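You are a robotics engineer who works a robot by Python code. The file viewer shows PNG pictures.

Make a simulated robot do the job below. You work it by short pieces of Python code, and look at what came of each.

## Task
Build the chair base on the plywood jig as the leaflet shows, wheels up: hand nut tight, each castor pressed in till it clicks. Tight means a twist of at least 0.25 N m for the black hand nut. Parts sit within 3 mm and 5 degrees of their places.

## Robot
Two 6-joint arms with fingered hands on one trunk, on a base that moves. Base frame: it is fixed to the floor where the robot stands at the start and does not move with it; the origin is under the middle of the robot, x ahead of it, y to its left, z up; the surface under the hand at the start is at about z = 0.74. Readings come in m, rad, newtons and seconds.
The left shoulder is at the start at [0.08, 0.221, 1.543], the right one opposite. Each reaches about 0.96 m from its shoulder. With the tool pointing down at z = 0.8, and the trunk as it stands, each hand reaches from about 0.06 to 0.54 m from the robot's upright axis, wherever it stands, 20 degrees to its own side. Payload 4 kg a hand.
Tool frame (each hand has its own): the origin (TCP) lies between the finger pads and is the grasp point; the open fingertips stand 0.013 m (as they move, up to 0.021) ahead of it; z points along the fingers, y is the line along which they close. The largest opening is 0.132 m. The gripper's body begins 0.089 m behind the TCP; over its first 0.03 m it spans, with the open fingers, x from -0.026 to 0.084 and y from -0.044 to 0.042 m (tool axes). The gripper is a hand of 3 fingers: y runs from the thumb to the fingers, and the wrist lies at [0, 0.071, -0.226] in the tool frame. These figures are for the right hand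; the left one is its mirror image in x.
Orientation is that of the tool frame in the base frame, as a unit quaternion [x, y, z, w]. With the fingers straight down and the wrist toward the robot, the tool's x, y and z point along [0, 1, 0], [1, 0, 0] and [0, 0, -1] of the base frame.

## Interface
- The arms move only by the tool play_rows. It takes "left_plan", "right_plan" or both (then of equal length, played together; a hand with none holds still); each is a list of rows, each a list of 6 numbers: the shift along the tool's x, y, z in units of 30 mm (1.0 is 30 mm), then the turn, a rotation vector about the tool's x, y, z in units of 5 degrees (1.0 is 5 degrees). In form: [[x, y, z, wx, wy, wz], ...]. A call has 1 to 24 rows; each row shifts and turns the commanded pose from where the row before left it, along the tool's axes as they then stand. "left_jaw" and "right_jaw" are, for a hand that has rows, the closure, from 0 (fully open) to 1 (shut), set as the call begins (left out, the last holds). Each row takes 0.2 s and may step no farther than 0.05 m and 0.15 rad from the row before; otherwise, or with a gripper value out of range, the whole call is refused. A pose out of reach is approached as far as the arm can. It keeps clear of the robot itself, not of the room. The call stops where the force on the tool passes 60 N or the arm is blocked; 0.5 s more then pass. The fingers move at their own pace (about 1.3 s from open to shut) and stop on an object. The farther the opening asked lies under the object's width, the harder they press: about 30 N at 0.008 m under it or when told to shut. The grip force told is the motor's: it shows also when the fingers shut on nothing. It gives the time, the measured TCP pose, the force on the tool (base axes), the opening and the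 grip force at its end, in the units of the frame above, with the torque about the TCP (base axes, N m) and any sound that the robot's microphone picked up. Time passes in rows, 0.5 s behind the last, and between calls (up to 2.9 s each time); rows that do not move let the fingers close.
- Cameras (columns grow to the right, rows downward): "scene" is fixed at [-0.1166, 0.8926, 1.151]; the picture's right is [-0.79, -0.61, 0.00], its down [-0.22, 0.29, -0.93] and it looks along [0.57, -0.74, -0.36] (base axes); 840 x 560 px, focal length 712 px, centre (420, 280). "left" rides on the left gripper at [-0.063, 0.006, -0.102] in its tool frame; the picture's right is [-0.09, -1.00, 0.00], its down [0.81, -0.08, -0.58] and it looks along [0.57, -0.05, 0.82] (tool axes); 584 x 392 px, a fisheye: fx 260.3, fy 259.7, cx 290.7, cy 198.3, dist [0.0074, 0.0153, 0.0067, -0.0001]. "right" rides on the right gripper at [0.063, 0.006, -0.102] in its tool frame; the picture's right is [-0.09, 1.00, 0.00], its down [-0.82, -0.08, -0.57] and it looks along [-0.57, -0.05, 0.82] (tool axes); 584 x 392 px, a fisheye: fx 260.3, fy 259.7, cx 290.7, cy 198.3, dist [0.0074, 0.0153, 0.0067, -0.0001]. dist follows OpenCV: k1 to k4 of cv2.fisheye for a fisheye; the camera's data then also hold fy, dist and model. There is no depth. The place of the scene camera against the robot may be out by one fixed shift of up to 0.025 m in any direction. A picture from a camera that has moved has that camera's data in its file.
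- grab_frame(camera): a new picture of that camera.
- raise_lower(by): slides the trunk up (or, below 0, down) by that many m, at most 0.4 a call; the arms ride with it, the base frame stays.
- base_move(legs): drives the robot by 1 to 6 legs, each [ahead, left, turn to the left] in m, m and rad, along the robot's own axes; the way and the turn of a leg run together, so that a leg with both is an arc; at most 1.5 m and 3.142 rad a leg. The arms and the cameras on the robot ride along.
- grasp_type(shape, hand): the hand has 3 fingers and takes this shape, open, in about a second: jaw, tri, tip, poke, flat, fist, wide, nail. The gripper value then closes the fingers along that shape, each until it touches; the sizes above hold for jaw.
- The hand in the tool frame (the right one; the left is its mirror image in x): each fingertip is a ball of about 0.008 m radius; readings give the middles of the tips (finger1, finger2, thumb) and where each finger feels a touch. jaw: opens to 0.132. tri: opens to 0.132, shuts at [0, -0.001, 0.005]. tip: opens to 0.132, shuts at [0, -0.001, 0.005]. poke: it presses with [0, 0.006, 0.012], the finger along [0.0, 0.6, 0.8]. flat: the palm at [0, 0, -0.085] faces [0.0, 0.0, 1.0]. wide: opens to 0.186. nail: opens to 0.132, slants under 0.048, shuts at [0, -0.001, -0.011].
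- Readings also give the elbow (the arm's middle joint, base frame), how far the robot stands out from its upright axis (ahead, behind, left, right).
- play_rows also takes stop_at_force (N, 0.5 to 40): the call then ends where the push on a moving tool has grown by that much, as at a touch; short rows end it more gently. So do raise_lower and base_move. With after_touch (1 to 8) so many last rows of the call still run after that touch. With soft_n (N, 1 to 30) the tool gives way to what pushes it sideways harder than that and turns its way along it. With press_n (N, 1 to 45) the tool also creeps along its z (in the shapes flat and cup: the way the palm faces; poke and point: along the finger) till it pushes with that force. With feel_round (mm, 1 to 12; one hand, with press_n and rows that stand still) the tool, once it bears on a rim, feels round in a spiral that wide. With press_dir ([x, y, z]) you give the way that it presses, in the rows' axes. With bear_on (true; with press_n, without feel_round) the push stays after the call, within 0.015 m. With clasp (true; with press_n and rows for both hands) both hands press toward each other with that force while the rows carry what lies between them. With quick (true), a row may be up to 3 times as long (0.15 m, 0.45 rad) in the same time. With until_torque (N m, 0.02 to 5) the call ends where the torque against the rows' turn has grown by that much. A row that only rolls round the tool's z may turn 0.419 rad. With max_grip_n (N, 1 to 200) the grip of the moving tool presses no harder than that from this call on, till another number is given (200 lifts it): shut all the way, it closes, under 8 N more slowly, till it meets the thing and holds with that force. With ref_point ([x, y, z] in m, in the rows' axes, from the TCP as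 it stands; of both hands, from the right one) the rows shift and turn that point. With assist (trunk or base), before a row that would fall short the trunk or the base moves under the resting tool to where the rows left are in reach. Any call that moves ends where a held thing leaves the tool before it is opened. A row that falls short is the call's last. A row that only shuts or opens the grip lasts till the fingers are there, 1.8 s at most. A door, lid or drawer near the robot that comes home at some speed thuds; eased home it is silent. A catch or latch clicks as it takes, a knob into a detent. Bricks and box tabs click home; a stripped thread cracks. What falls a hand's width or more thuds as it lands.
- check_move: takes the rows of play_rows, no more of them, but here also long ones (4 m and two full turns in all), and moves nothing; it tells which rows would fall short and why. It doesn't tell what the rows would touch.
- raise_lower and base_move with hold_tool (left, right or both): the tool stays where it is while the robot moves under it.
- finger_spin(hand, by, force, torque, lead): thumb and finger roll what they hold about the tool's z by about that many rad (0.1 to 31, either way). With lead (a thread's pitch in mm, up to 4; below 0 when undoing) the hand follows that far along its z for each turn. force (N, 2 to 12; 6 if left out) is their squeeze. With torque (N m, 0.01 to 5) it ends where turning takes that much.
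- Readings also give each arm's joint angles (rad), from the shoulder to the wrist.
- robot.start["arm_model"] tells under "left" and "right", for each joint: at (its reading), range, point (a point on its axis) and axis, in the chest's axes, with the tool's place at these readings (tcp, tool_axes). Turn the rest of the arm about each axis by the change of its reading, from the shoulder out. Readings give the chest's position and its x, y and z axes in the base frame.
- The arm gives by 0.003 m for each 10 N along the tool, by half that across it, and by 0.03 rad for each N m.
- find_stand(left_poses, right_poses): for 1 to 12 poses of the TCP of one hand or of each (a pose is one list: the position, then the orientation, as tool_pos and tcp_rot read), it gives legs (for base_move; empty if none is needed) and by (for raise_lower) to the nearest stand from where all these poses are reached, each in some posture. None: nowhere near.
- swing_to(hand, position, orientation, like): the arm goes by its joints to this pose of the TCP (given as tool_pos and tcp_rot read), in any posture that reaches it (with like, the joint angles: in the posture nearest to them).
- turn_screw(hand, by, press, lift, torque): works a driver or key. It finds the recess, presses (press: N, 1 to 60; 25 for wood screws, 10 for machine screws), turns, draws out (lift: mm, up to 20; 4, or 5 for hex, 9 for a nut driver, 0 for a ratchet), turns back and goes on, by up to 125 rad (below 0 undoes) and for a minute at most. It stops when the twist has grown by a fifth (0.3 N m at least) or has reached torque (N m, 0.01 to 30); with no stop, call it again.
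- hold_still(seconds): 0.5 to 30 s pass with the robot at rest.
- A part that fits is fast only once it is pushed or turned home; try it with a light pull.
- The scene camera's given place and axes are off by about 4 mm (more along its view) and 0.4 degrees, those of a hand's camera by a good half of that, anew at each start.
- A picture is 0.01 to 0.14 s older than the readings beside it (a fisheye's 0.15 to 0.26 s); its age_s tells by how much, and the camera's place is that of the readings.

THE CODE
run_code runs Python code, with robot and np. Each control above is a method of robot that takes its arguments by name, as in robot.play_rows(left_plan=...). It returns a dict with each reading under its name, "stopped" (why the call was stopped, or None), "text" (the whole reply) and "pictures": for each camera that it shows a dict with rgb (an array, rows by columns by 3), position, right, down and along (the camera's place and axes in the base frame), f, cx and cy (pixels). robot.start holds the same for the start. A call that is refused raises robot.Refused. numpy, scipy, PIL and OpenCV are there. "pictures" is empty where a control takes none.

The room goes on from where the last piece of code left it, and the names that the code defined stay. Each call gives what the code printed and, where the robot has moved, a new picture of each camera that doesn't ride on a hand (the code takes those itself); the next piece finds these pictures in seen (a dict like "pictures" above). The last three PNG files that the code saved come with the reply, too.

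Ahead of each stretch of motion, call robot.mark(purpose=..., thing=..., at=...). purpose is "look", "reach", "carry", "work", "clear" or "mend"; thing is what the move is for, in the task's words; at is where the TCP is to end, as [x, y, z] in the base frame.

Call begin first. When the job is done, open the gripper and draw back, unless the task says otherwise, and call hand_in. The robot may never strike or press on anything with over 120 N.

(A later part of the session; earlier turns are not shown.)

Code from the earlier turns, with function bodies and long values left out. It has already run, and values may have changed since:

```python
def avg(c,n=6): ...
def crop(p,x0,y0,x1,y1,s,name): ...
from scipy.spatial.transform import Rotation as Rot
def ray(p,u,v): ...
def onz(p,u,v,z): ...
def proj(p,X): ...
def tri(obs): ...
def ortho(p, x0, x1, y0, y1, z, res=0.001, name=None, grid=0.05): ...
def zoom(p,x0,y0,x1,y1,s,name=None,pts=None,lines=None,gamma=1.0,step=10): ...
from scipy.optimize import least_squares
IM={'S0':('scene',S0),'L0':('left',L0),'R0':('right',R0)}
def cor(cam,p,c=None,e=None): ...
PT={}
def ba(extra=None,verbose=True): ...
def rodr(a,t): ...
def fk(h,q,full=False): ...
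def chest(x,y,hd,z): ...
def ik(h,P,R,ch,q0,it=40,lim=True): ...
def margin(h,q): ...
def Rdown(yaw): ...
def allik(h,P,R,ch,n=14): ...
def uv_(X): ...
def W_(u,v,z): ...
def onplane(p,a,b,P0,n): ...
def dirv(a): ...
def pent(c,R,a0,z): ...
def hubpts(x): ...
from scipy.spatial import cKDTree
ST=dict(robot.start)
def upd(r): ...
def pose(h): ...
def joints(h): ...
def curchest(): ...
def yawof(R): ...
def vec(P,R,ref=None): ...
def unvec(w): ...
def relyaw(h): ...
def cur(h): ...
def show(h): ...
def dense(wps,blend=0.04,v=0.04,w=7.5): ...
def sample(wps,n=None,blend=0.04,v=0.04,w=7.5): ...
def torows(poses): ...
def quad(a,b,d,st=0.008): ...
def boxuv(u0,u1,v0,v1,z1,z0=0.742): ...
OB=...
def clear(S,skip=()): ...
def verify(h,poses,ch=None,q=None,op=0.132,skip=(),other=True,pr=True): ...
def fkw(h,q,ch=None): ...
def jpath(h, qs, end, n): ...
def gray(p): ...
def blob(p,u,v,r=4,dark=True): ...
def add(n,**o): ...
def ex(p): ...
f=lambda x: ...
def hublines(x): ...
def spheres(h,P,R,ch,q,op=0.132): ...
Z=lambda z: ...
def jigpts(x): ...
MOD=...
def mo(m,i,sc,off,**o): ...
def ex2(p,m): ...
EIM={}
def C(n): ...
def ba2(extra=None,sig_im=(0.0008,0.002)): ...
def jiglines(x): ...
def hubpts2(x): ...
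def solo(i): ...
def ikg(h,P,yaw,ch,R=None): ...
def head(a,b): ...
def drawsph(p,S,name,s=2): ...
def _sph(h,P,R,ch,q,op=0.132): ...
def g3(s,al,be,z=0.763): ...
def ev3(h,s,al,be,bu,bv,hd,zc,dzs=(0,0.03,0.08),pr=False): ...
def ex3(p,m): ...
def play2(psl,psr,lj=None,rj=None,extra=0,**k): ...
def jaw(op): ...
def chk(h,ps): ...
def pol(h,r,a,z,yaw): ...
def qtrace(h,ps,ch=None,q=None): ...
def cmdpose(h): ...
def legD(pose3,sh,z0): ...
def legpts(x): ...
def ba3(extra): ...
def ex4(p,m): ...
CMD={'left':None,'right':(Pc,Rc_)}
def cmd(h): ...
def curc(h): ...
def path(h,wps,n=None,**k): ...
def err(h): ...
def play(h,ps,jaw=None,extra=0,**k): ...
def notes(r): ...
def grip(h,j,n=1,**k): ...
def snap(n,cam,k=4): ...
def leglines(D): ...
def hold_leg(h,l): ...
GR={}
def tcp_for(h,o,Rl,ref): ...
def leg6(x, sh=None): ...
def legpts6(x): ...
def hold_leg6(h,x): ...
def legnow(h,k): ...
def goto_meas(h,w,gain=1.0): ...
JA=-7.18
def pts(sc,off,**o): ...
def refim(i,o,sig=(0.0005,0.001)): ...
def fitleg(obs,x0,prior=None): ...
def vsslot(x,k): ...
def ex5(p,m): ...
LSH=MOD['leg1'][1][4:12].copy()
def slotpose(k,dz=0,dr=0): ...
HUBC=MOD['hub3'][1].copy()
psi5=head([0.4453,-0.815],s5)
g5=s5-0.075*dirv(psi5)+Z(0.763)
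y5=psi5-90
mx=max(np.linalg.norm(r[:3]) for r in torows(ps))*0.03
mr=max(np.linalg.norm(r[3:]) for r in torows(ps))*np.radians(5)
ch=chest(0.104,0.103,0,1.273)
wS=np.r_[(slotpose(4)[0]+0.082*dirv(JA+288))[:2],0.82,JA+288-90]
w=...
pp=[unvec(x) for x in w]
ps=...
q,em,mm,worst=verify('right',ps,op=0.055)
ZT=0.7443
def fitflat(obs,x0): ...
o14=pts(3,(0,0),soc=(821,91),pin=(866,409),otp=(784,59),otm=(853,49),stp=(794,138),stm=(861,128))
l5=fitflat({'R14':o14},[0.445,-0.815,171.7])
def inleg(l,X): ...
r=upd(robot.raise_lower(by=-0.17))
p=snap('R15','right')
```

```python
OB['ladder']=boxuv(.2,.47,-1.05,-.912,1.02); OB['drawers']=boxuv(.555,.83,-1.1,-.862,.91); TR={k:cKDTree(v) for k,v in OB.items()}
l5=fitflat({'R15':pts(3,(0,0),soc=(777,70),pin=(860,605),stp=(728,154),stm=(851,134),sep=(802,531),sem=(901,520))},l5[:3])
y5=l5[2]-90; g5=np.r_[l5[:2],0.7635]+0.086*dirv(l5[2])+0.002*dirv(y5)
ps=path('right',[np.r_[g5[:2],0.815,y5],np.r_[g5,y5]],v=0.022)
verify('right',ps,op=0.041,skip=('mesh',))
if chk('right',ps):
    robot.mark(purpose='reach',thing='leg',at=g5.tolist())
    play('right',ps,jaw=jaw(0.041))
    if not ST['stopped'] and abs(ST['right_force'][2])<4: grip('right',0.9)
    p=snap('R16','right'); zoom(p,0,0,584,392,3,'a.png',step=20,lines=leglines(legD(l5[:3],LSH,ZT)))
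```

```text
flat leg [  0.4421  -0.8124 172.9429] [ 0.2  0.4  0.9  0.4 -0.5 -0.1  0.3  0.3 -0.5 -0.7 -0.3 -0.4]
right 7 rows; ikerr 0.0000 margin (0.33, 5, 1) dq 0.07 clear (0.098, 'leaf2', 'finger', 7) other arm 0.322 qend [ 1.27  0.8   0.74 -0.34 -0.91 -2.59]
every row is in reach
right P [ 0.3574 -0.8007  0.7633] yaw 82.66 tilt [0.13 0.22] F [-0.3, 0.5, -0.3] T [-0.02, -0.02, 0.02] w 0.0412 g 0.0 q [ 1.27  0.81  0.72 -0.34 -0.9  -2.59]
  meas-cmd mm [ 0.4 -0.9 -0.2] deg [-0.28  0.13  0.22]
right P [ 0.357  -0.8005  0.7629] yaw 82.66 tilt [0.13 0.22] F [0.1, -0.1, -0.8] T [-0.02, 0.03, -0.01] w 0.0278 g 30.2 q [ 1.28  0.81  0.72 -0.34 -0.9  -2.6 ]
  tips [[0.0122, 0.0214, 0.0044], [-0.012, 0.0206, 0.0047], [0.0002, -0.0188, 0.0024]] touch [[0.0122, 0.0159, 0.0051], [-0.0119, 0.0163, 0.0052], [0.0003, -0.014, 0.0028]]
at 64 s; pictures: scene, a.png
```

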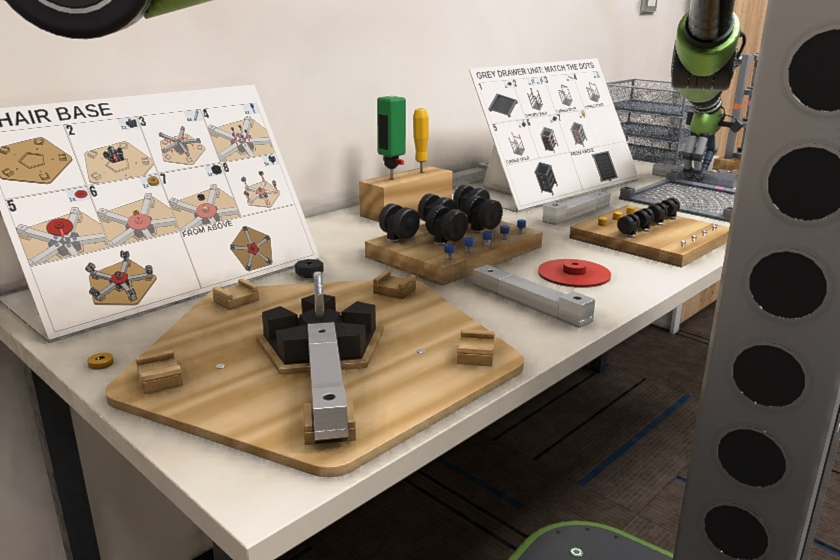

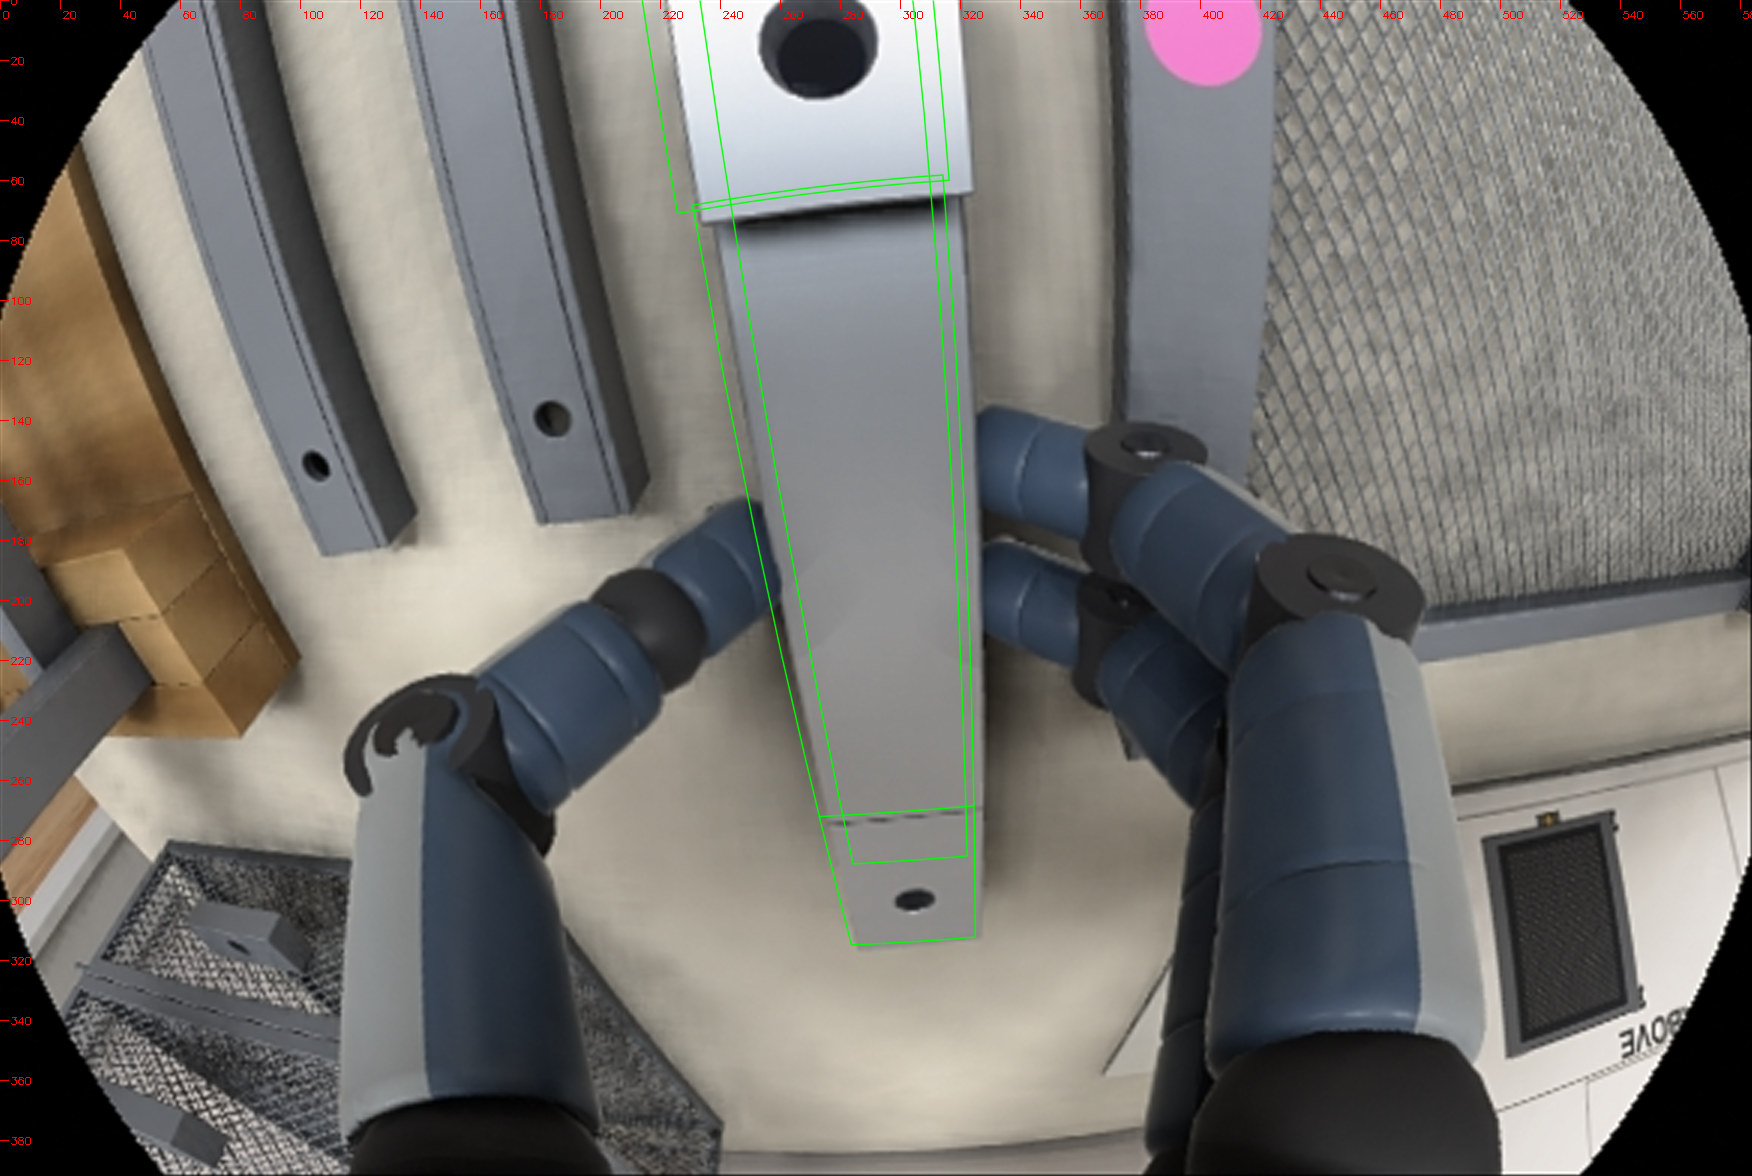

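```python
l5=fitflat({'R16':pts(3,(0,0),stp=(703,223),stm=(973,190),sep=(828,825),sem=(981,812),pin=(914,899),itp=(858,949),itm=(982,937),soc=(818,44))},l5[:3])
hold_leg('right',l5); print(GR['right'])
w=tcp_for('right',*slotpose(4,0.031),191); print(w); c=curc('right')
robot.mark(purpose='carry',thing='leg',at=(w[:3]-[0,0,.031]).tolist())
ps=path('right',[np.r_[c[:2],0.81,c[3]],pol('right',0.64,-73,0.86,85)],blend=0.025,v=0.032)
verify('right',ps[2:],op=0.03)
r=play('right',ps); print(ST['right_fingertips'])
if not r['stopped'] and ST['right_gripper_width']>0.024:
    ps=path('right',[pol('right',0.47,-58,0.895,96),pol('right',0.44,-5,0.905,140),pol('right',0.47,40,0.90,183),np.r_[w[:2]+[0,-0.004],0.86,w[3]],w],blend=[0.15,0.2,0.1,0.03],v=0.05,w=8.4,n=23)
    mx=max(np.linalg.norm(r[:3]) for r in torows(ps))*0.03; mr=max(np.linalg.norm(r[3:]) for r in torows(ps))*np.radians(5); print(mx,mr)
    q,em,mm,worst=verify('right',ps,op=0.03,skip=('hub','stud'))
    if chk('right',ps) and worst[0]>0.012:
        r=play('right',ps,extra=1,**(dict(quick=True) if mx>0.0499 or mr>0.149 else {})); legnow('right',4)
        p=snap('R17','right'); s=snap('S8','scene'); 
        zoom(p,0,0,584,392,3,'a.png',step=20,gamma=0.8); zoom(s,240,200,460,380,7,'b.png',gamma=0.7)
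```

```text
flat leg [  0.4439  -0.811  172.5326] [-0.4 -0.4  0.2  1.1  0.3 -1.6  0.6 -0.6  0.1  0.2 -0.2 -0.6 -0.5  0.8 -0.1  0. ]
(array([-0.0876,  0.0007,  0.0182]), array([[ 1.    ,  0.0023,  0.0041],
       [ 0.0022, -1.    ,  0.0017],
       [ 0.0041, -0.0017, -1.    ]]))
[  0.4662   0.2284   0.8199 190.9489  -0.2507   0.053 ]
right 4 rows; ikerr 0.0000 margin (0.27, 5, 3) dq 0.17 clear (0.043, 'leaf2', 'held', 4) other arm 0.322 qend [ 1.23  0.6   1.37 -0.28 -1.33 -2.74]
right P [ 0.3658 -0.7344  0.8595] yaw 84.96 tilt [ 0.11 -0.12] F [-0.7, 0.7, -1.7] T [-0.02, -0.01, 0.0] w 0.0278 g 30.4 q [ 1.24  0.61  1.36 -0.27 -1.32 -2.74]
  meas-cmd mm [ 0.6 -0.6 -0.5] deg [-0.04  0.11 -0.12]
[[0.0122, 0.0214, 0.0044], [-0.012, 0.0206, 0.0047], [0.0002, -0.0188, 0.0024]]
0.05067699363281133 0.11061460466827061
right 23 rows; ikerr 0.0000 margin (0.21, 4, 14) dq 0.16 clear (0.027, 'castors', 'held', 19) other arm 0.189 qend [-1.    0.13  1.96 -0.48 -1.57 -2.47]
every row is in reach
right P [0.4658 0.2282 0.8211] yaw 190.96 tilt [-0.27  0.22] F [-0.1, 0.1, -1.8] T [-0.02, 0.01, 0.01] w 0.0276 g 30.3 q [-1.    0.12  1.98 -0.48 -1.58 -2.47]
  meas-cmd mm [-0.4 -0.2  1.2] deg [ 0.01 -0.01  0.17]
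  leg vs slot: radial 0.1 lateral -0.5 up 32.2 | cradle end lateral -0.5 up 32.2 | yaw 0.01 pitch 0.02 roll -0.17
at 71 s; pictures: scene, a.png, b.png
```

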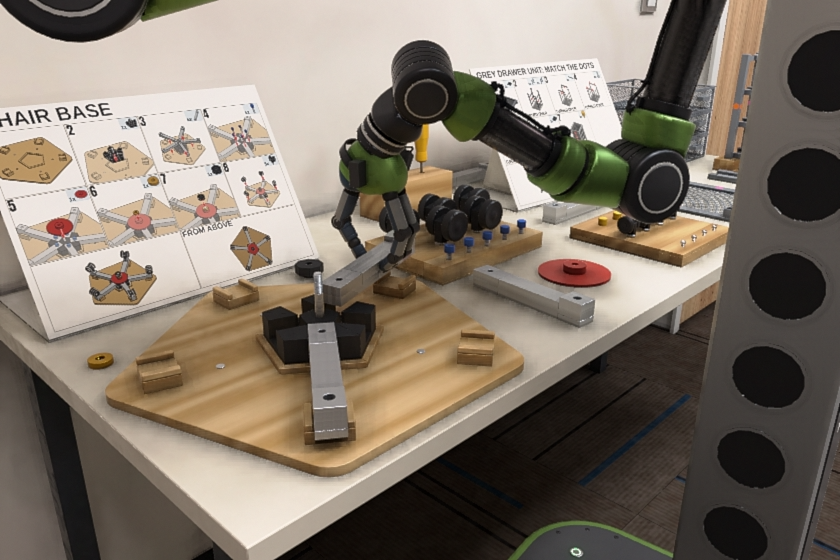

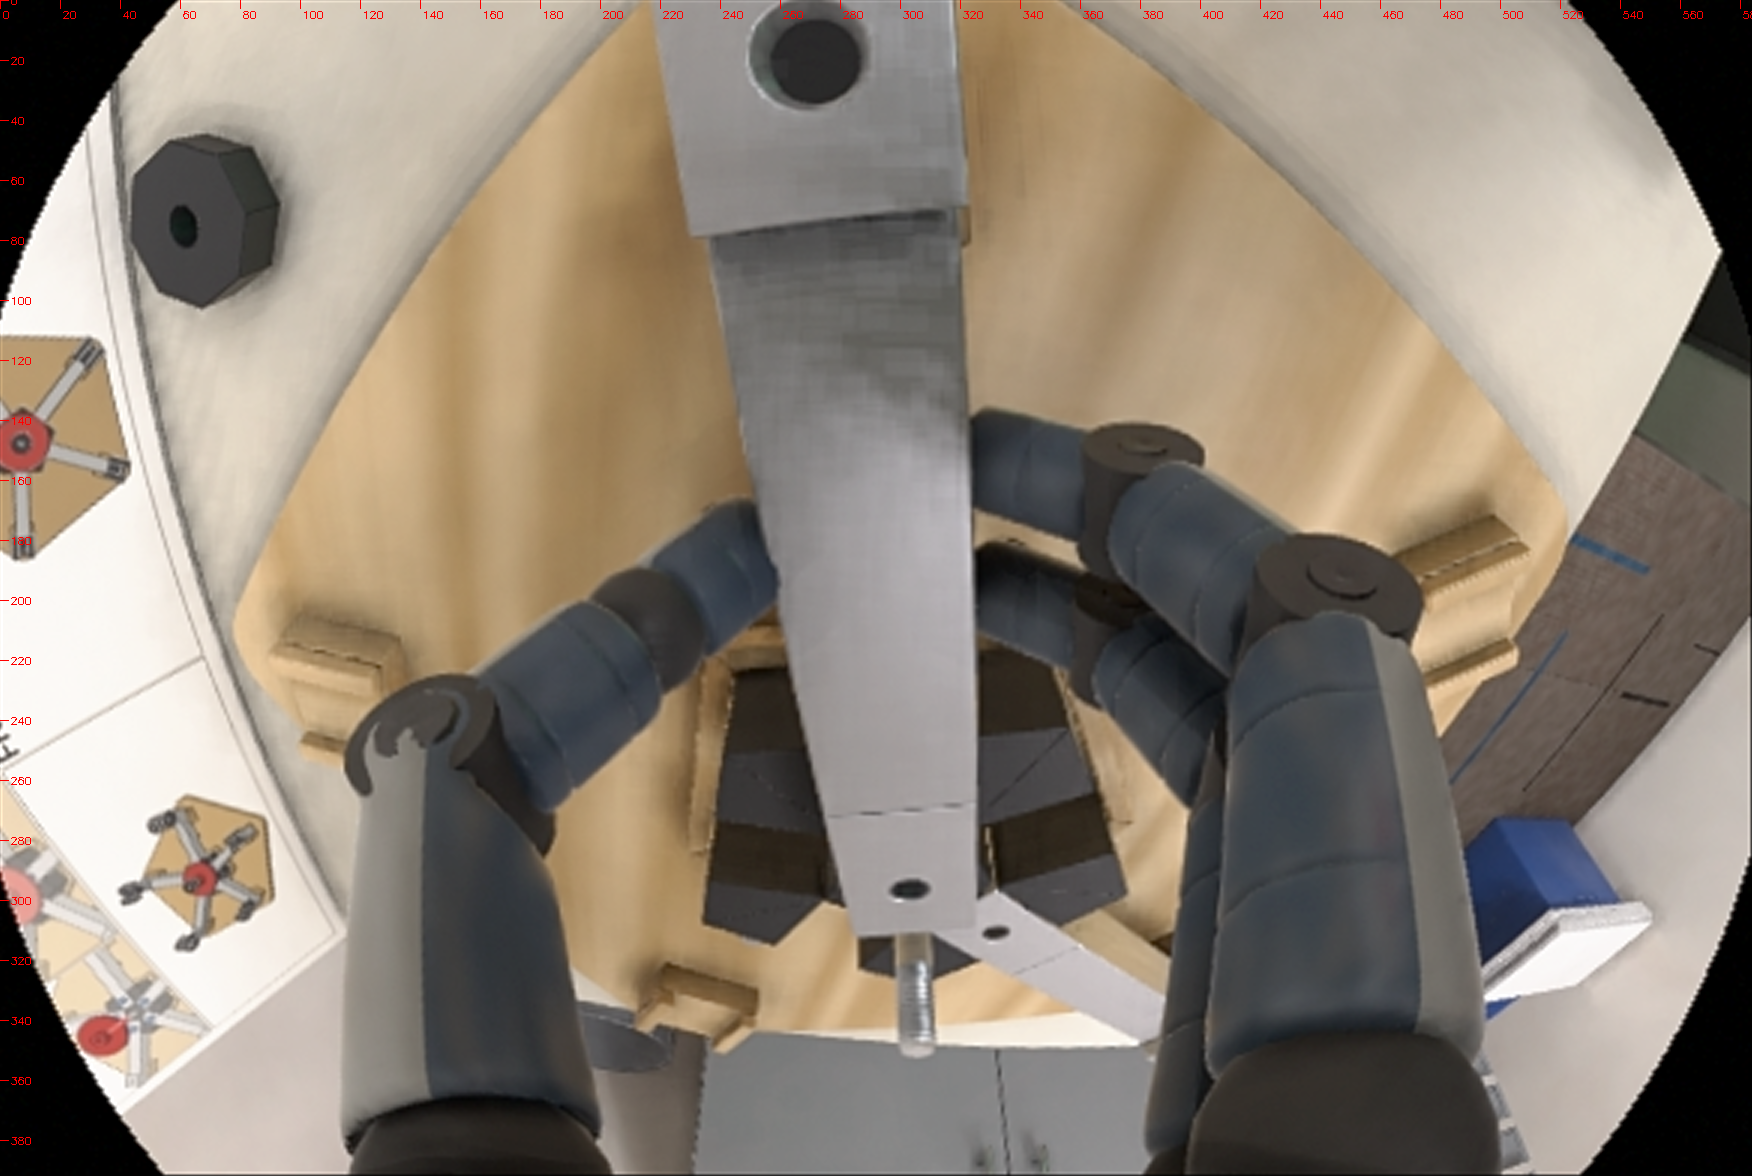

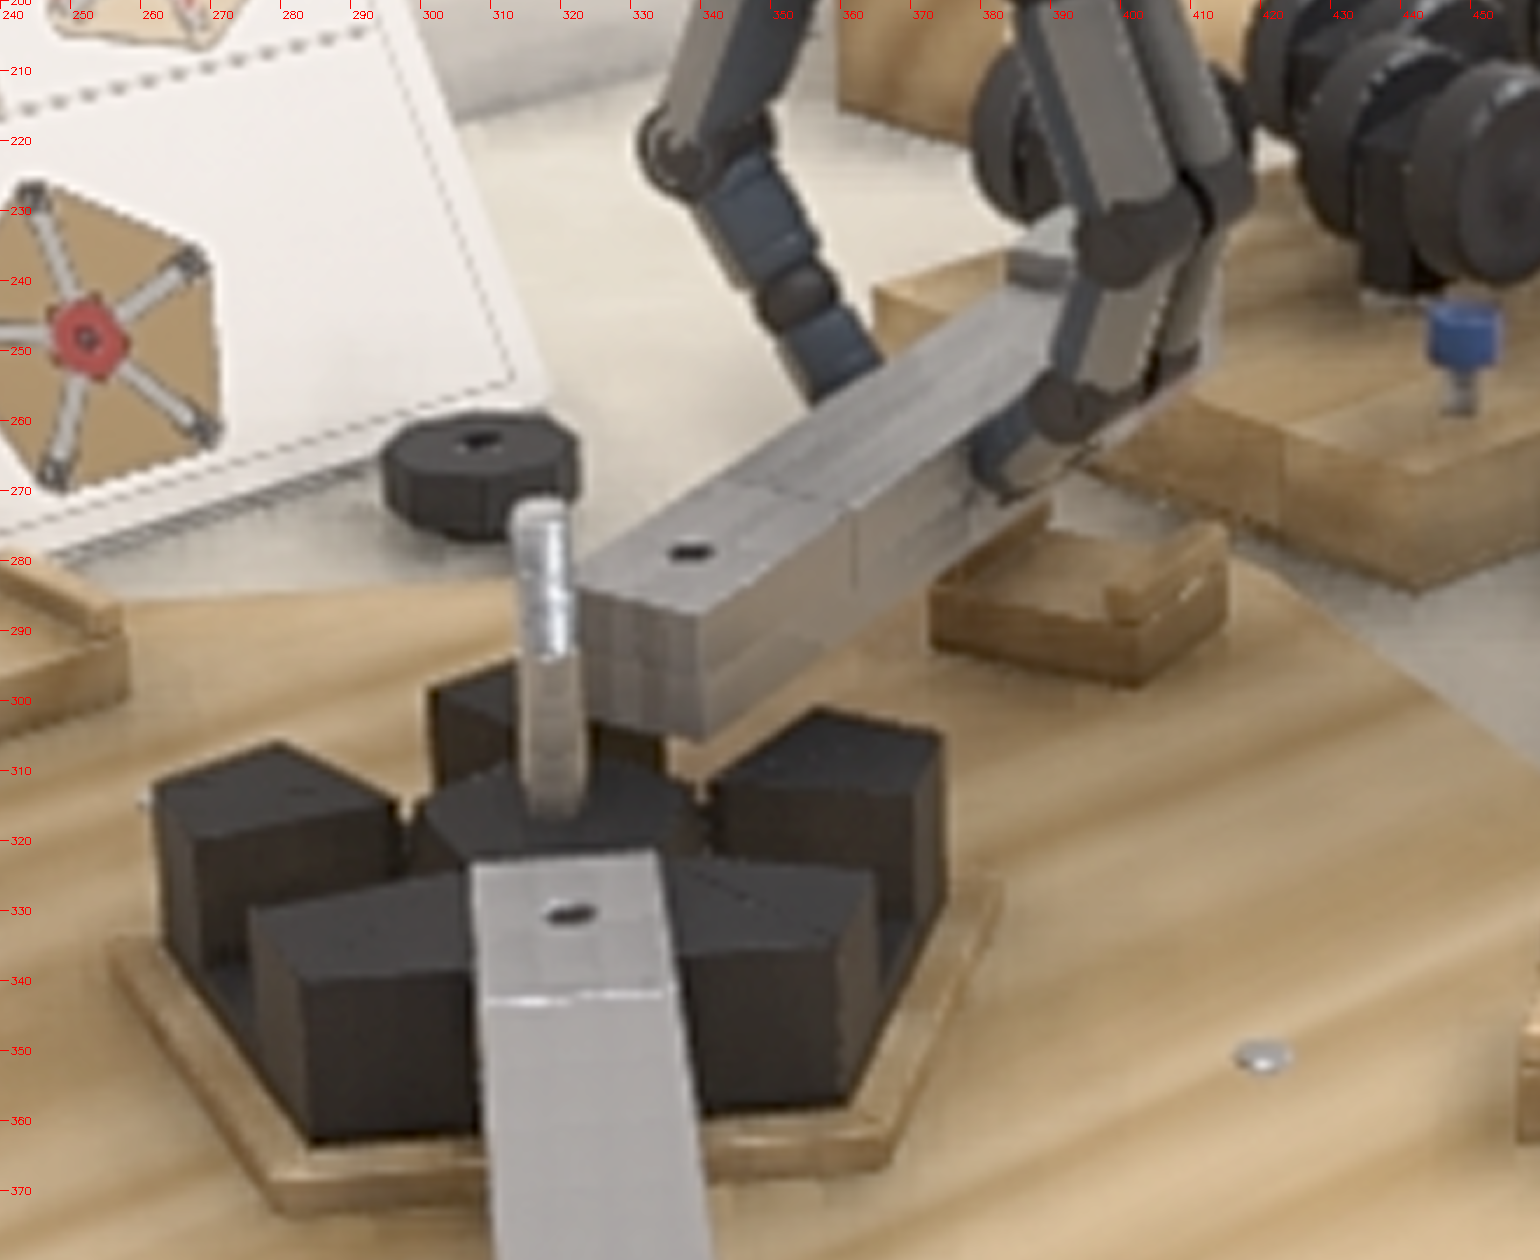

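```python
def refim(i,o,sig=(0.0005,0.001)):
    D={**jigpts(MOD['jig'][1]),**hubpts(HUBC),'stud':PT['stud3'],'nut':PT['nut'],'washer':PT['washer'],'tcorner':PT['tcorner'],**{'B'+k:v for k,v in legpts(MOD['legB'][1]).items()},**EXTRA}; W=np.array([D[n] for n in o]); uv=np.array(list(o.values()))
    s=least_squares(lambda e:np.r_[((proj(cor(*IM[i],None,e),W)-uv)/0.5).ravel(),e/np.repeat(sig,3)],np.zeros(6),x_scale=0.001,loss='soft_l1',f_scale=2); EIM[i]=s.x; print(i,(s.x*1000).round(1),(s.fun[:-6]*.5).round(1))
EXTRA={}
refim('R17',pts(3,(0,0),t3=(702,921),ot3m=(773,946),ot0m=(1118,853),t0=(1128,893),t1=(1068,727),stud=(917,1044),Bpin=(995,932),nut=(183,226),cb3op=(1491,514)))
x=fitleg({'R17':pts(3,(0,0),soc=(808,53),stp=(692,236),stm=(968,204),sep=(827,818),sem=(975,803),pin=(909,888),itp=(854,936),itm=(976,927)),'S8':pts(7,(240,200),pin=(691,552),itm=(697,613),ibm=(703,742),sem=(856,509),stp=(1005,256))},np.r_[slotpose(4,.032)[0],JA+288,0,0]); vsslot(x,4)
zoom(C('R17'),180,180,420,370,6,'a.png',gamma=0.6,lines=hublines(HUBC)+leglines(leg6(x))); zoom(C('S8'),280,220,430,340,9,'b.png',gamma=0.7,lines=leglines(leg6(x)))
```

```text
R17 [ 0.6 -0.1  0.9  0.1  0.3  0. ] [ 0.3  0.1  1.  -0.7 -1.6 -0.6 -0.3  0.   0.5 -0.2 -0.1  3.5  0.2 -0.1  0.3 -0.1 -0.5  0.2]
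leg [  0.4484   0.3145   0.801  280.9735   1.642   -1.3612] res [ 0.6  2.2  1.2 -0.4 -2.2  0.3 -1.4 -1.9  0.4 -1.3  0.4  0.8  0.1  0.6 -0.7 -0.8 -0.2 -0.4  1.7 -0.9  0.6  0.3 -0.8 -1.   0.6 -2.8]
  radial -0.4 lateral -0.4 up 30.7 yaw 0.15 roll,pitch [ 1.64 -1.36]
at 71 s; pictures: a.png, b.png
```

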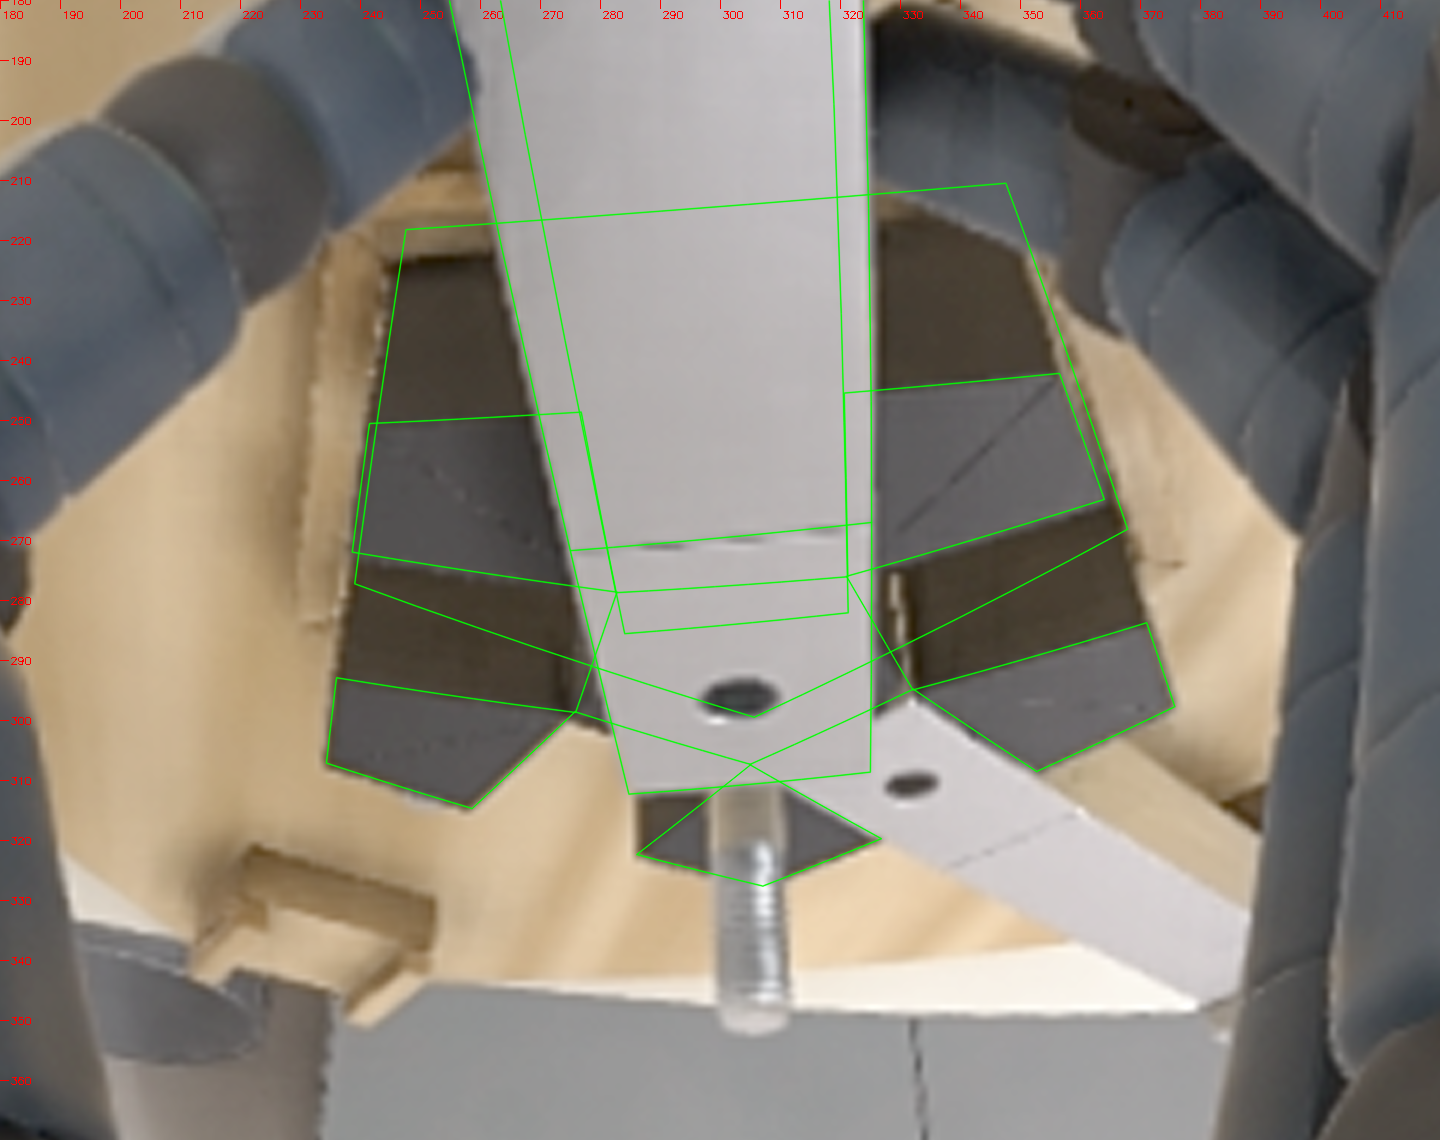

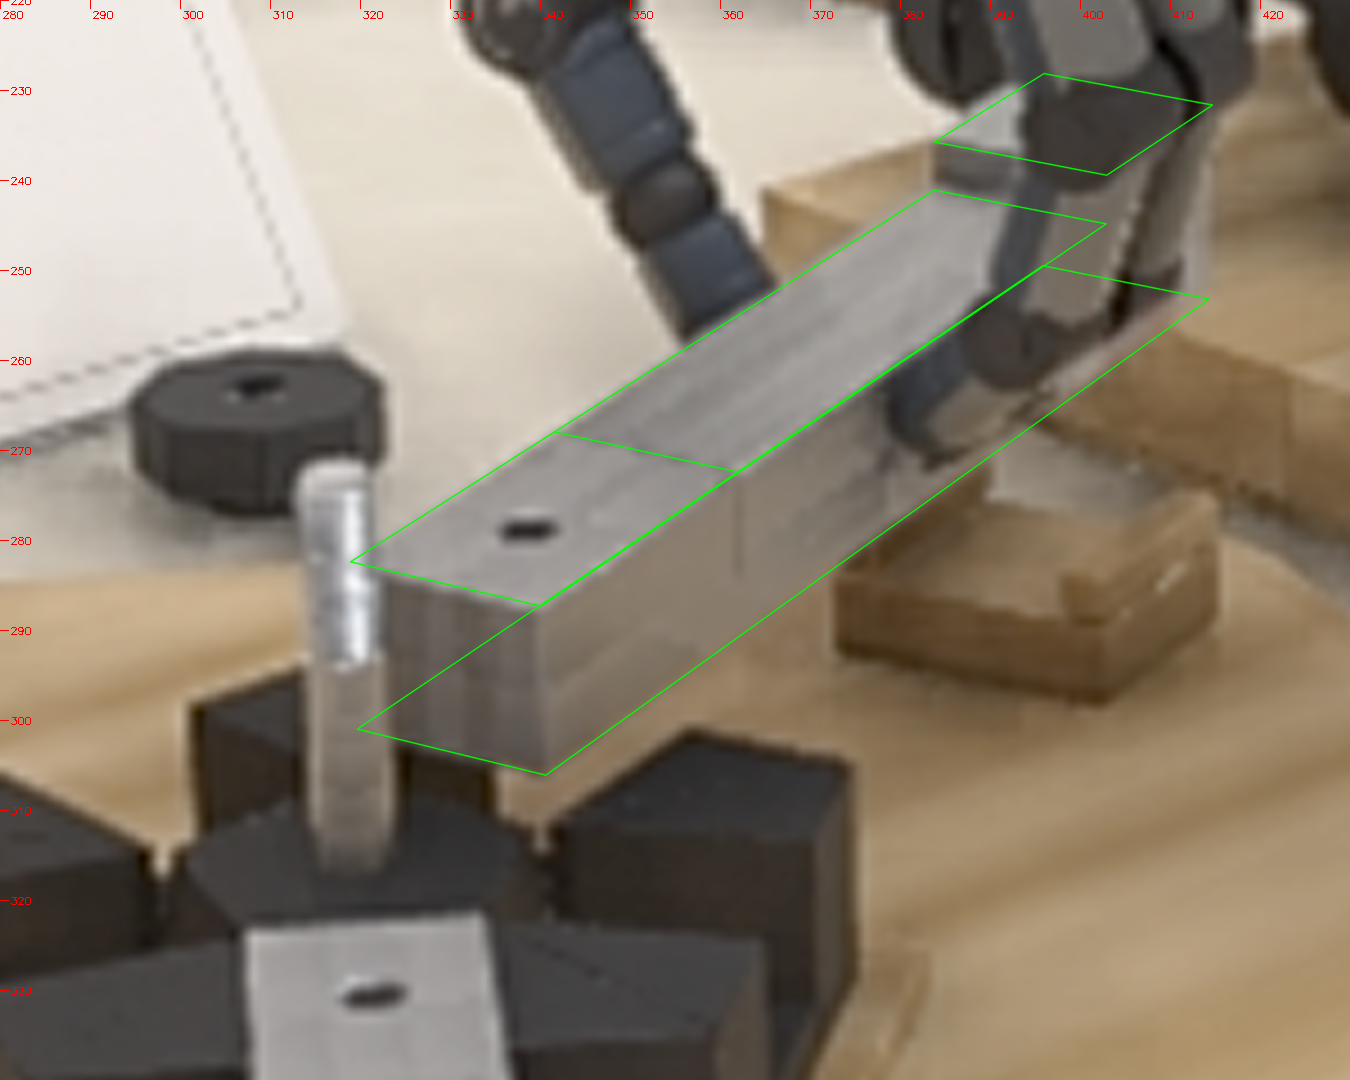

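```python
LOG=[]
_play=play
def play(h,ps,jaw=None,extra=0,**k):
    q0=joints(h); r=_play(h,ps,jaw,extra,**k)
    if CMD[h] is not None:
        Q=qtrace(h,ps,q=q0); p,T,pts_,axs=fk(h,Q[-1],True); c,Rc=curchest(); J=np.r_[Rc@np.cross(axs,p-pts_).T,Rc@axs.T]
        P,R=pose(h); e=np.r_[P-CMD[h][0],Rot.from_matrix(R@CMD[h][1].T).as_rotvec()]; dq=np.linalg.solve(J,e)
        LOG.append((h,Q,dq,e,extra)); print('  joint err mrad',(dq*1000).round(1),'last moves',((Q[-1]-Q[max(0,len(Q)-4)])*1000).round(0))
    return r
hold_leg6('right',x)
w=tcp_for('right',*slotpose(4,0.0265,0.0005),191); w[:2]-=0.001*dirv(51)[:2]
r=play('right',path('right',[w],n=3),extra=1); d,e,a=legnow('right',4)
```

```text
right P [0.4655 0.2274 0.8164] yaw 190.71 tilt [0.79 2.03] F [1.1, 0.8, -3.2] T [0.01, 0.01, 0.01] w 0.0276 g 29.8 q [-0.98  0.11  1.98 -0.44 -1.57 -2.46]
  meas-cmd mm [-0.6  1.2  1.6] deg [-0.08  0.02 -0.06]
  joint err mrad [-3.4  2.8  1.2 -3.  -4.5  2.2] last moves [25. -5. -4. 45.  3.  2.]
  leg vs slot: radial -0.1 lateral -1.0 up 28.1 | cradle end lateral -1.2 up 28.1 | yaw -0.08 pitch 0.01 roll 0.06
at 72 s; pictures: scene
```

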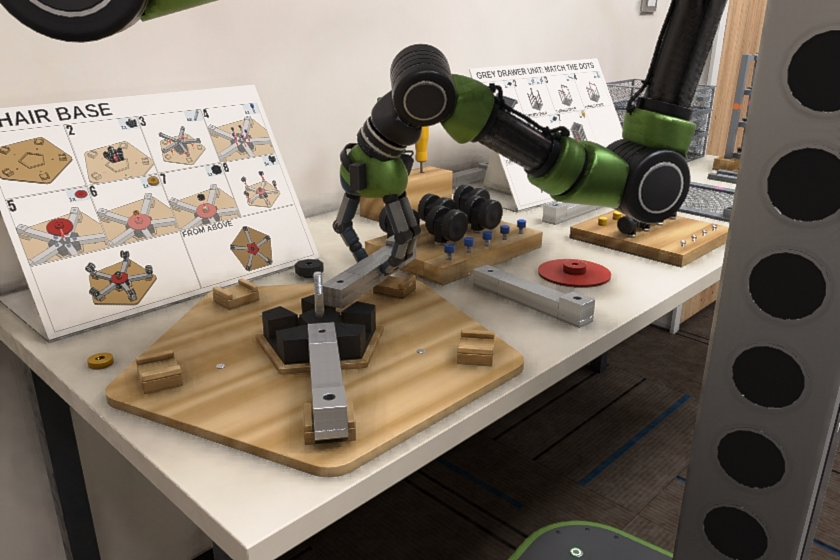

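```python
def lower(h,k,dr,dl,depth,F=5,n=8):
    c=curc(h); w1=c.copy(); w1[:3]+=dr*dirv(JA+72*k)+dl*dirv(JA+72*k+90); w2=w1.copy(); w2[2]-=depth
    ps=[cmd(h),unvec(w1)]+[unvec(w1+(w2-w1)*t) for t in np.linspace(0,1,n+1)[1:]]
    r=play(h,ps,stop_at_force=F); return legnow(h,k)
lower('right',4,0.0002,0.001,0.032)
p=snap('R18','right'); s=snap('S9','scene'); zoom(p,0,0,584,392,3,'a.png',step=20,gamma=0.8); zoom(s,280,230,430,350,9,'b.png',gamma=0.7)
```

```text
STOPPED stopped in row 9 (right hand): the force on the tool changed by as much as was asked; the commanded pose now lies on the row's line, as far along as the tool got
  >> stopped in row 9 (right hand): the force on the tool changed by as much as was asked; the commanded pose now lies on the row's line, as far along as the tool got
right P [0.4666 0.226  0.7884] yaw 190.71 tilt [0.79 2.03] F [0.6, 0.1, -0.1] T [0.02, -0.01, 0.0] w 0.0276 g 29.8 q [-0.98  0.09  1.92 -0.44 -1.5  -2.43]
  leg vs slot: radial 1.5 lateral -0.1 up 0.1 | cradle end lateral -0.4 up 0.1 | yaw -0.08 pitch 0.01 roll 0.06
at 74 s; pictures: scene, a.png, b.png
```

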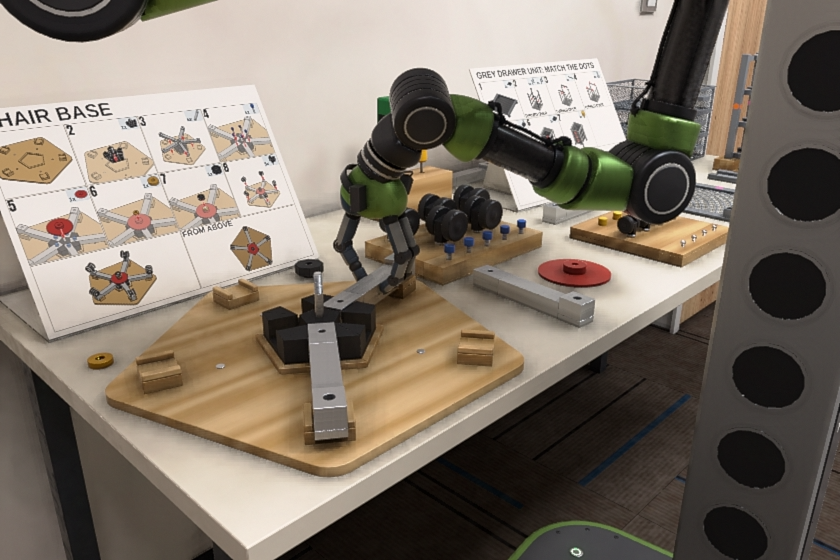

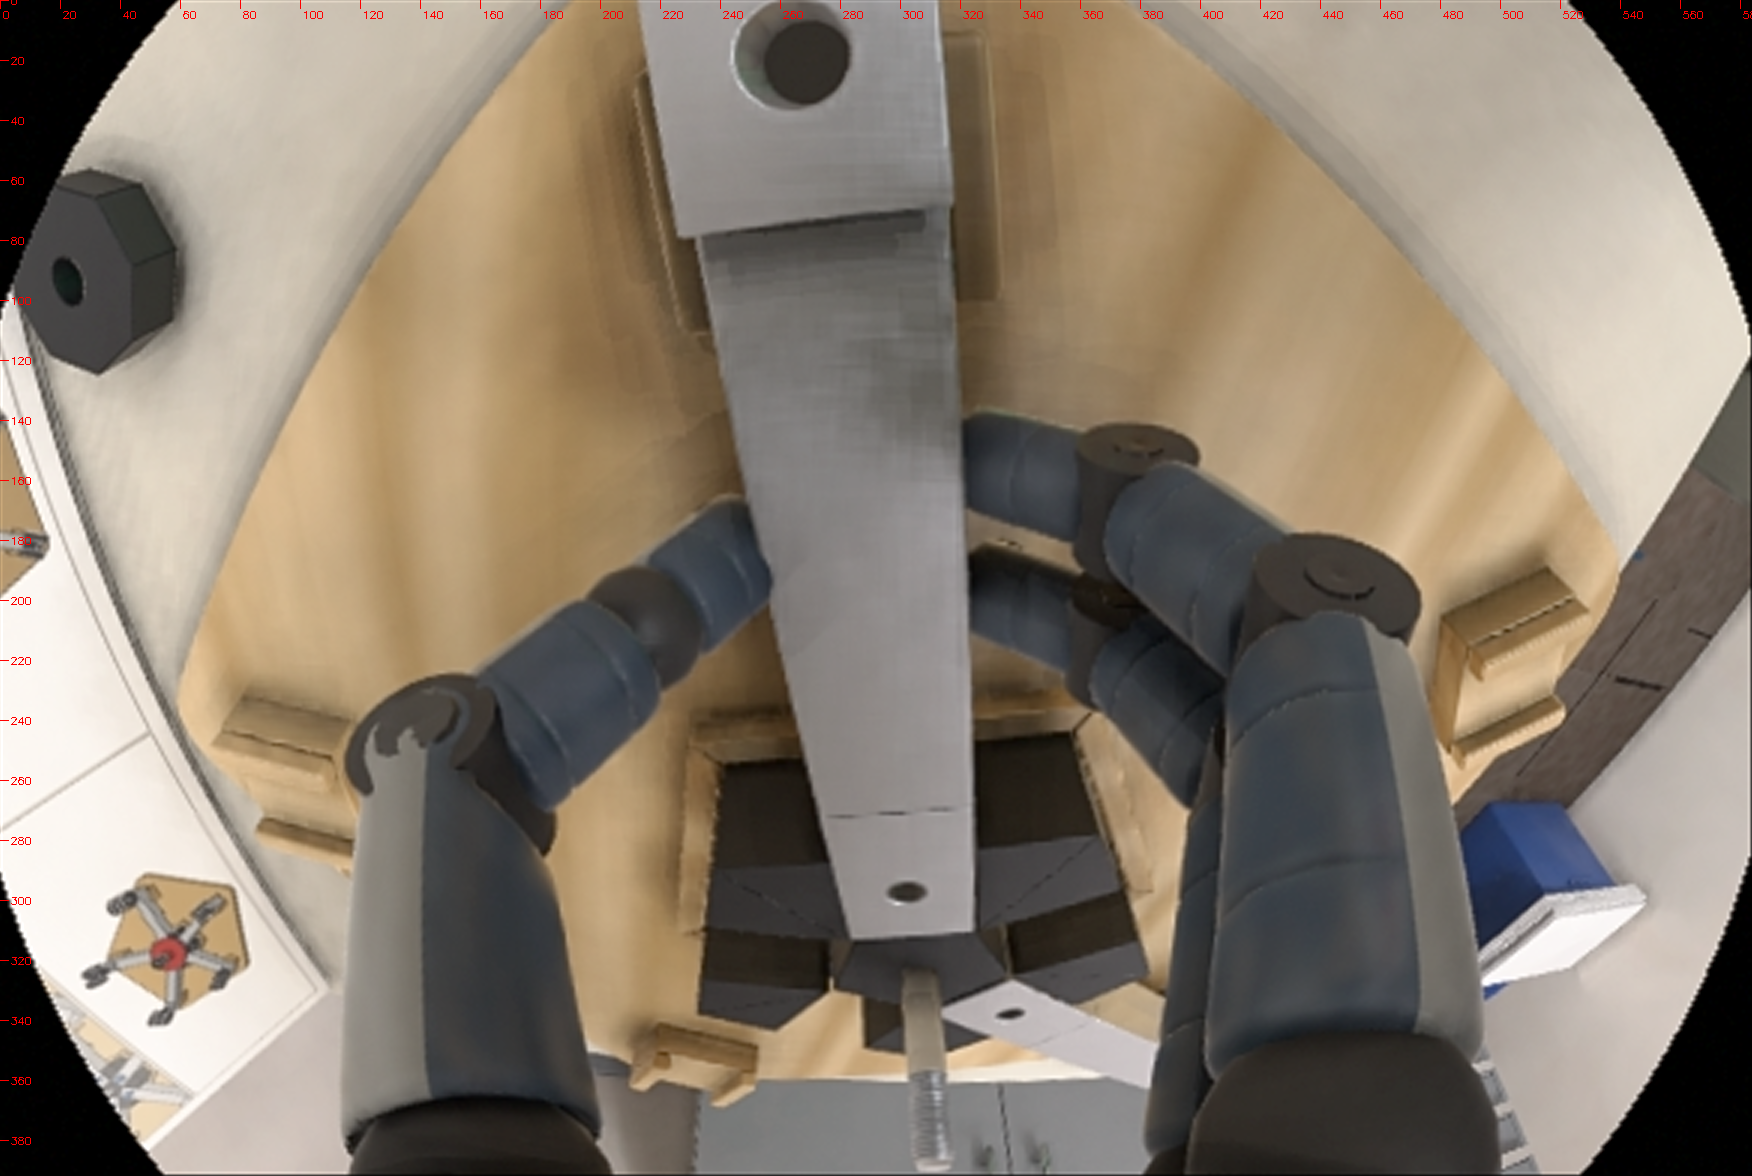

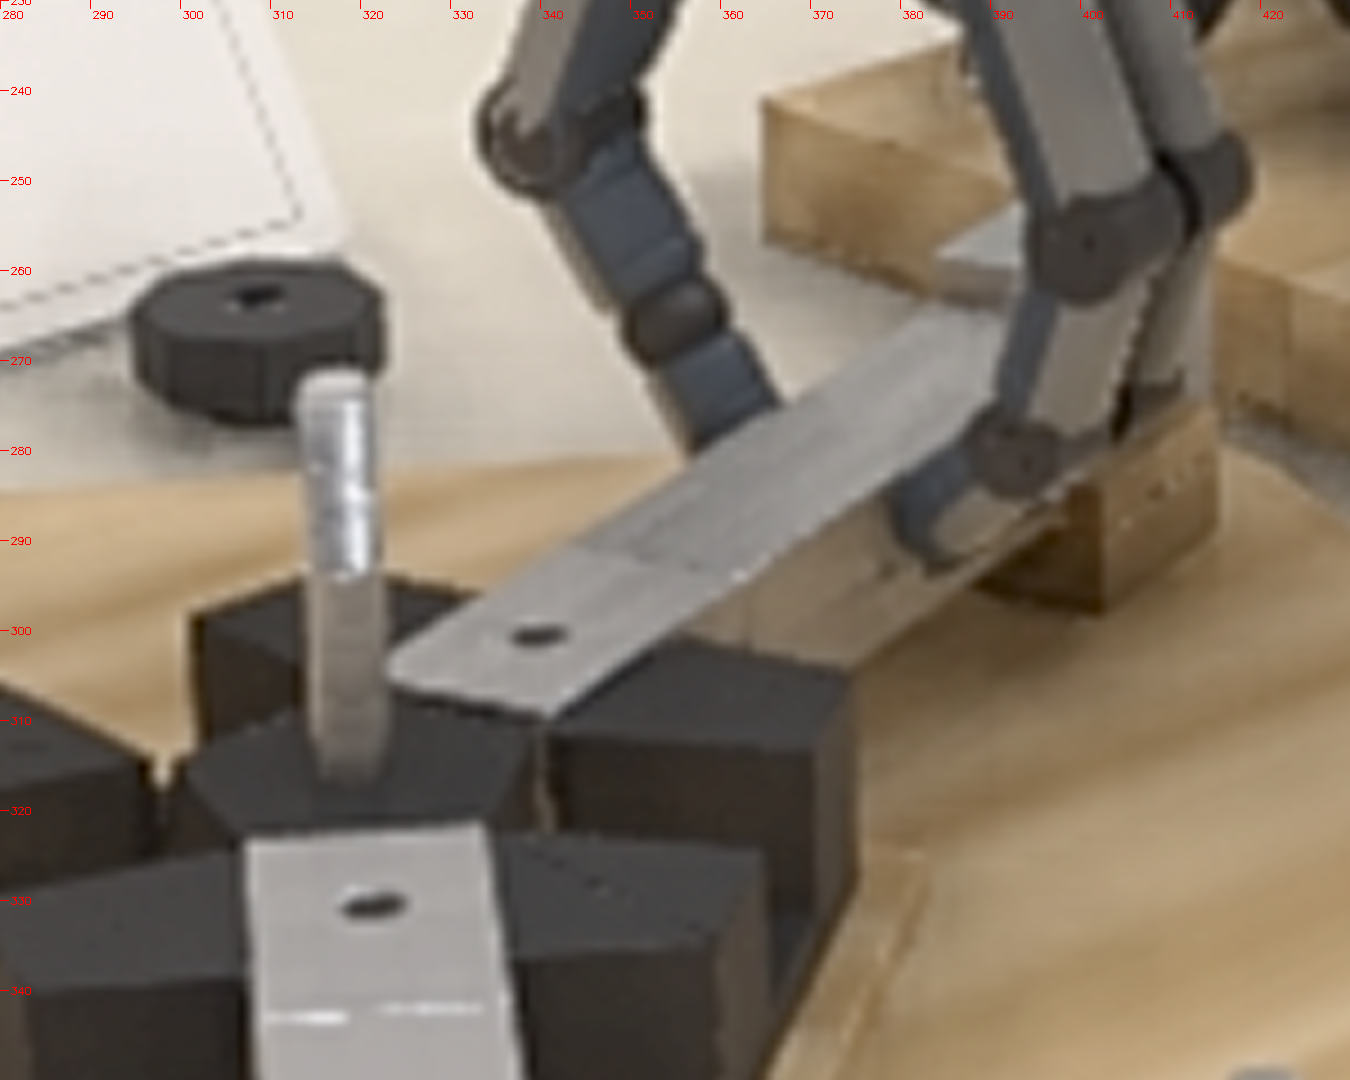

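```python
refim('R18',pts(3,(0,0),t3=(698,1016),ot3m=(776,1029),t0=(1149,975),t1=(1099,835),Bpin=(1011,1013),nut=(68,280),cb3op=(1547,566)))
x=fitleg({'R18':pts(3,(0,0),soc=(791,53),stp=(679,238),stm=(952,206),sep=(824,818),sem=(972,808),pin=(906,891),itp=(850,940),itm=(974,931)),'S9':pts(9,(280,230),pin=(539,635),itm=(550,716),sem=(741,575),stp=(937,258))},np.r_[slotpose(4)[0],JA+288,0,0]); d=vsslot(x,4)
hold_leg6('right',x)
def slide(h,k,dr,dl=0,dz=0):
    w=curc(h); w[:3]+=dr*dirv(JA+72*k)+dl*dirv(JA+72*k+90)+Z(dz); play(h,path(h,[w],n=2),extra=1); return legnow(h,k)
if 0.0007<d[0]<0.003: slide('right',4,-d[0]-0.0003,-d[1]*0.5,0)
```

```text
R18 [ 0.5 -0.2  0.4  0.1 -0.1 -0.1] [-0.  -1.   0.2  0.6  0.5 -0.5  0.5 -0.6 -0.2  0.6 -0.1  0.  -0.9  0.7]
leg [  0.4494   0.3123   0.7705 281.0281  -1.5093  -0.1435] res [ 0.7  1.8 -0.1 -0.4  0.1 -1.  -2.  -0.5  0.5 -1.   0.8  1.3  1.5 -0.9 -0.2 -0.2 -1.1  0.8 -0.6 -2.4  0.6  0.2 -1.6 -1.5]
  radial 2.0 lateral 0.2 up 0.1 yaw 0.21 roll,pitch [-1.51 -0.14]
right P [0.4662 0.228  0.7885] yaw 190.71 tilt [0.79 2.03] F [1.0, -0.6, -1.1] T [-0.01, -0.1, -0.01] w 0.0276 g 29.9 q [-0.98  0.09  1.92 -0.44 -1.5  -2.43]
  meas-cmd mm [-0.1 -0.4  0.5] deg [-0.05 -0.   -0.05]
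  joint err mrad [-0.  -0.7  2.1 -1.  -1.2  0.1] last moves [-4.  4. -5. -2. -1.  4.]
  leg vs slot: radial -0.0 lateral 0.2 up 0.2 | cradle end lateral 0.7 up 0.6 | yaw 0.21 pitch -0.14 roll -1.51
at 75 s; pictures: scene
```

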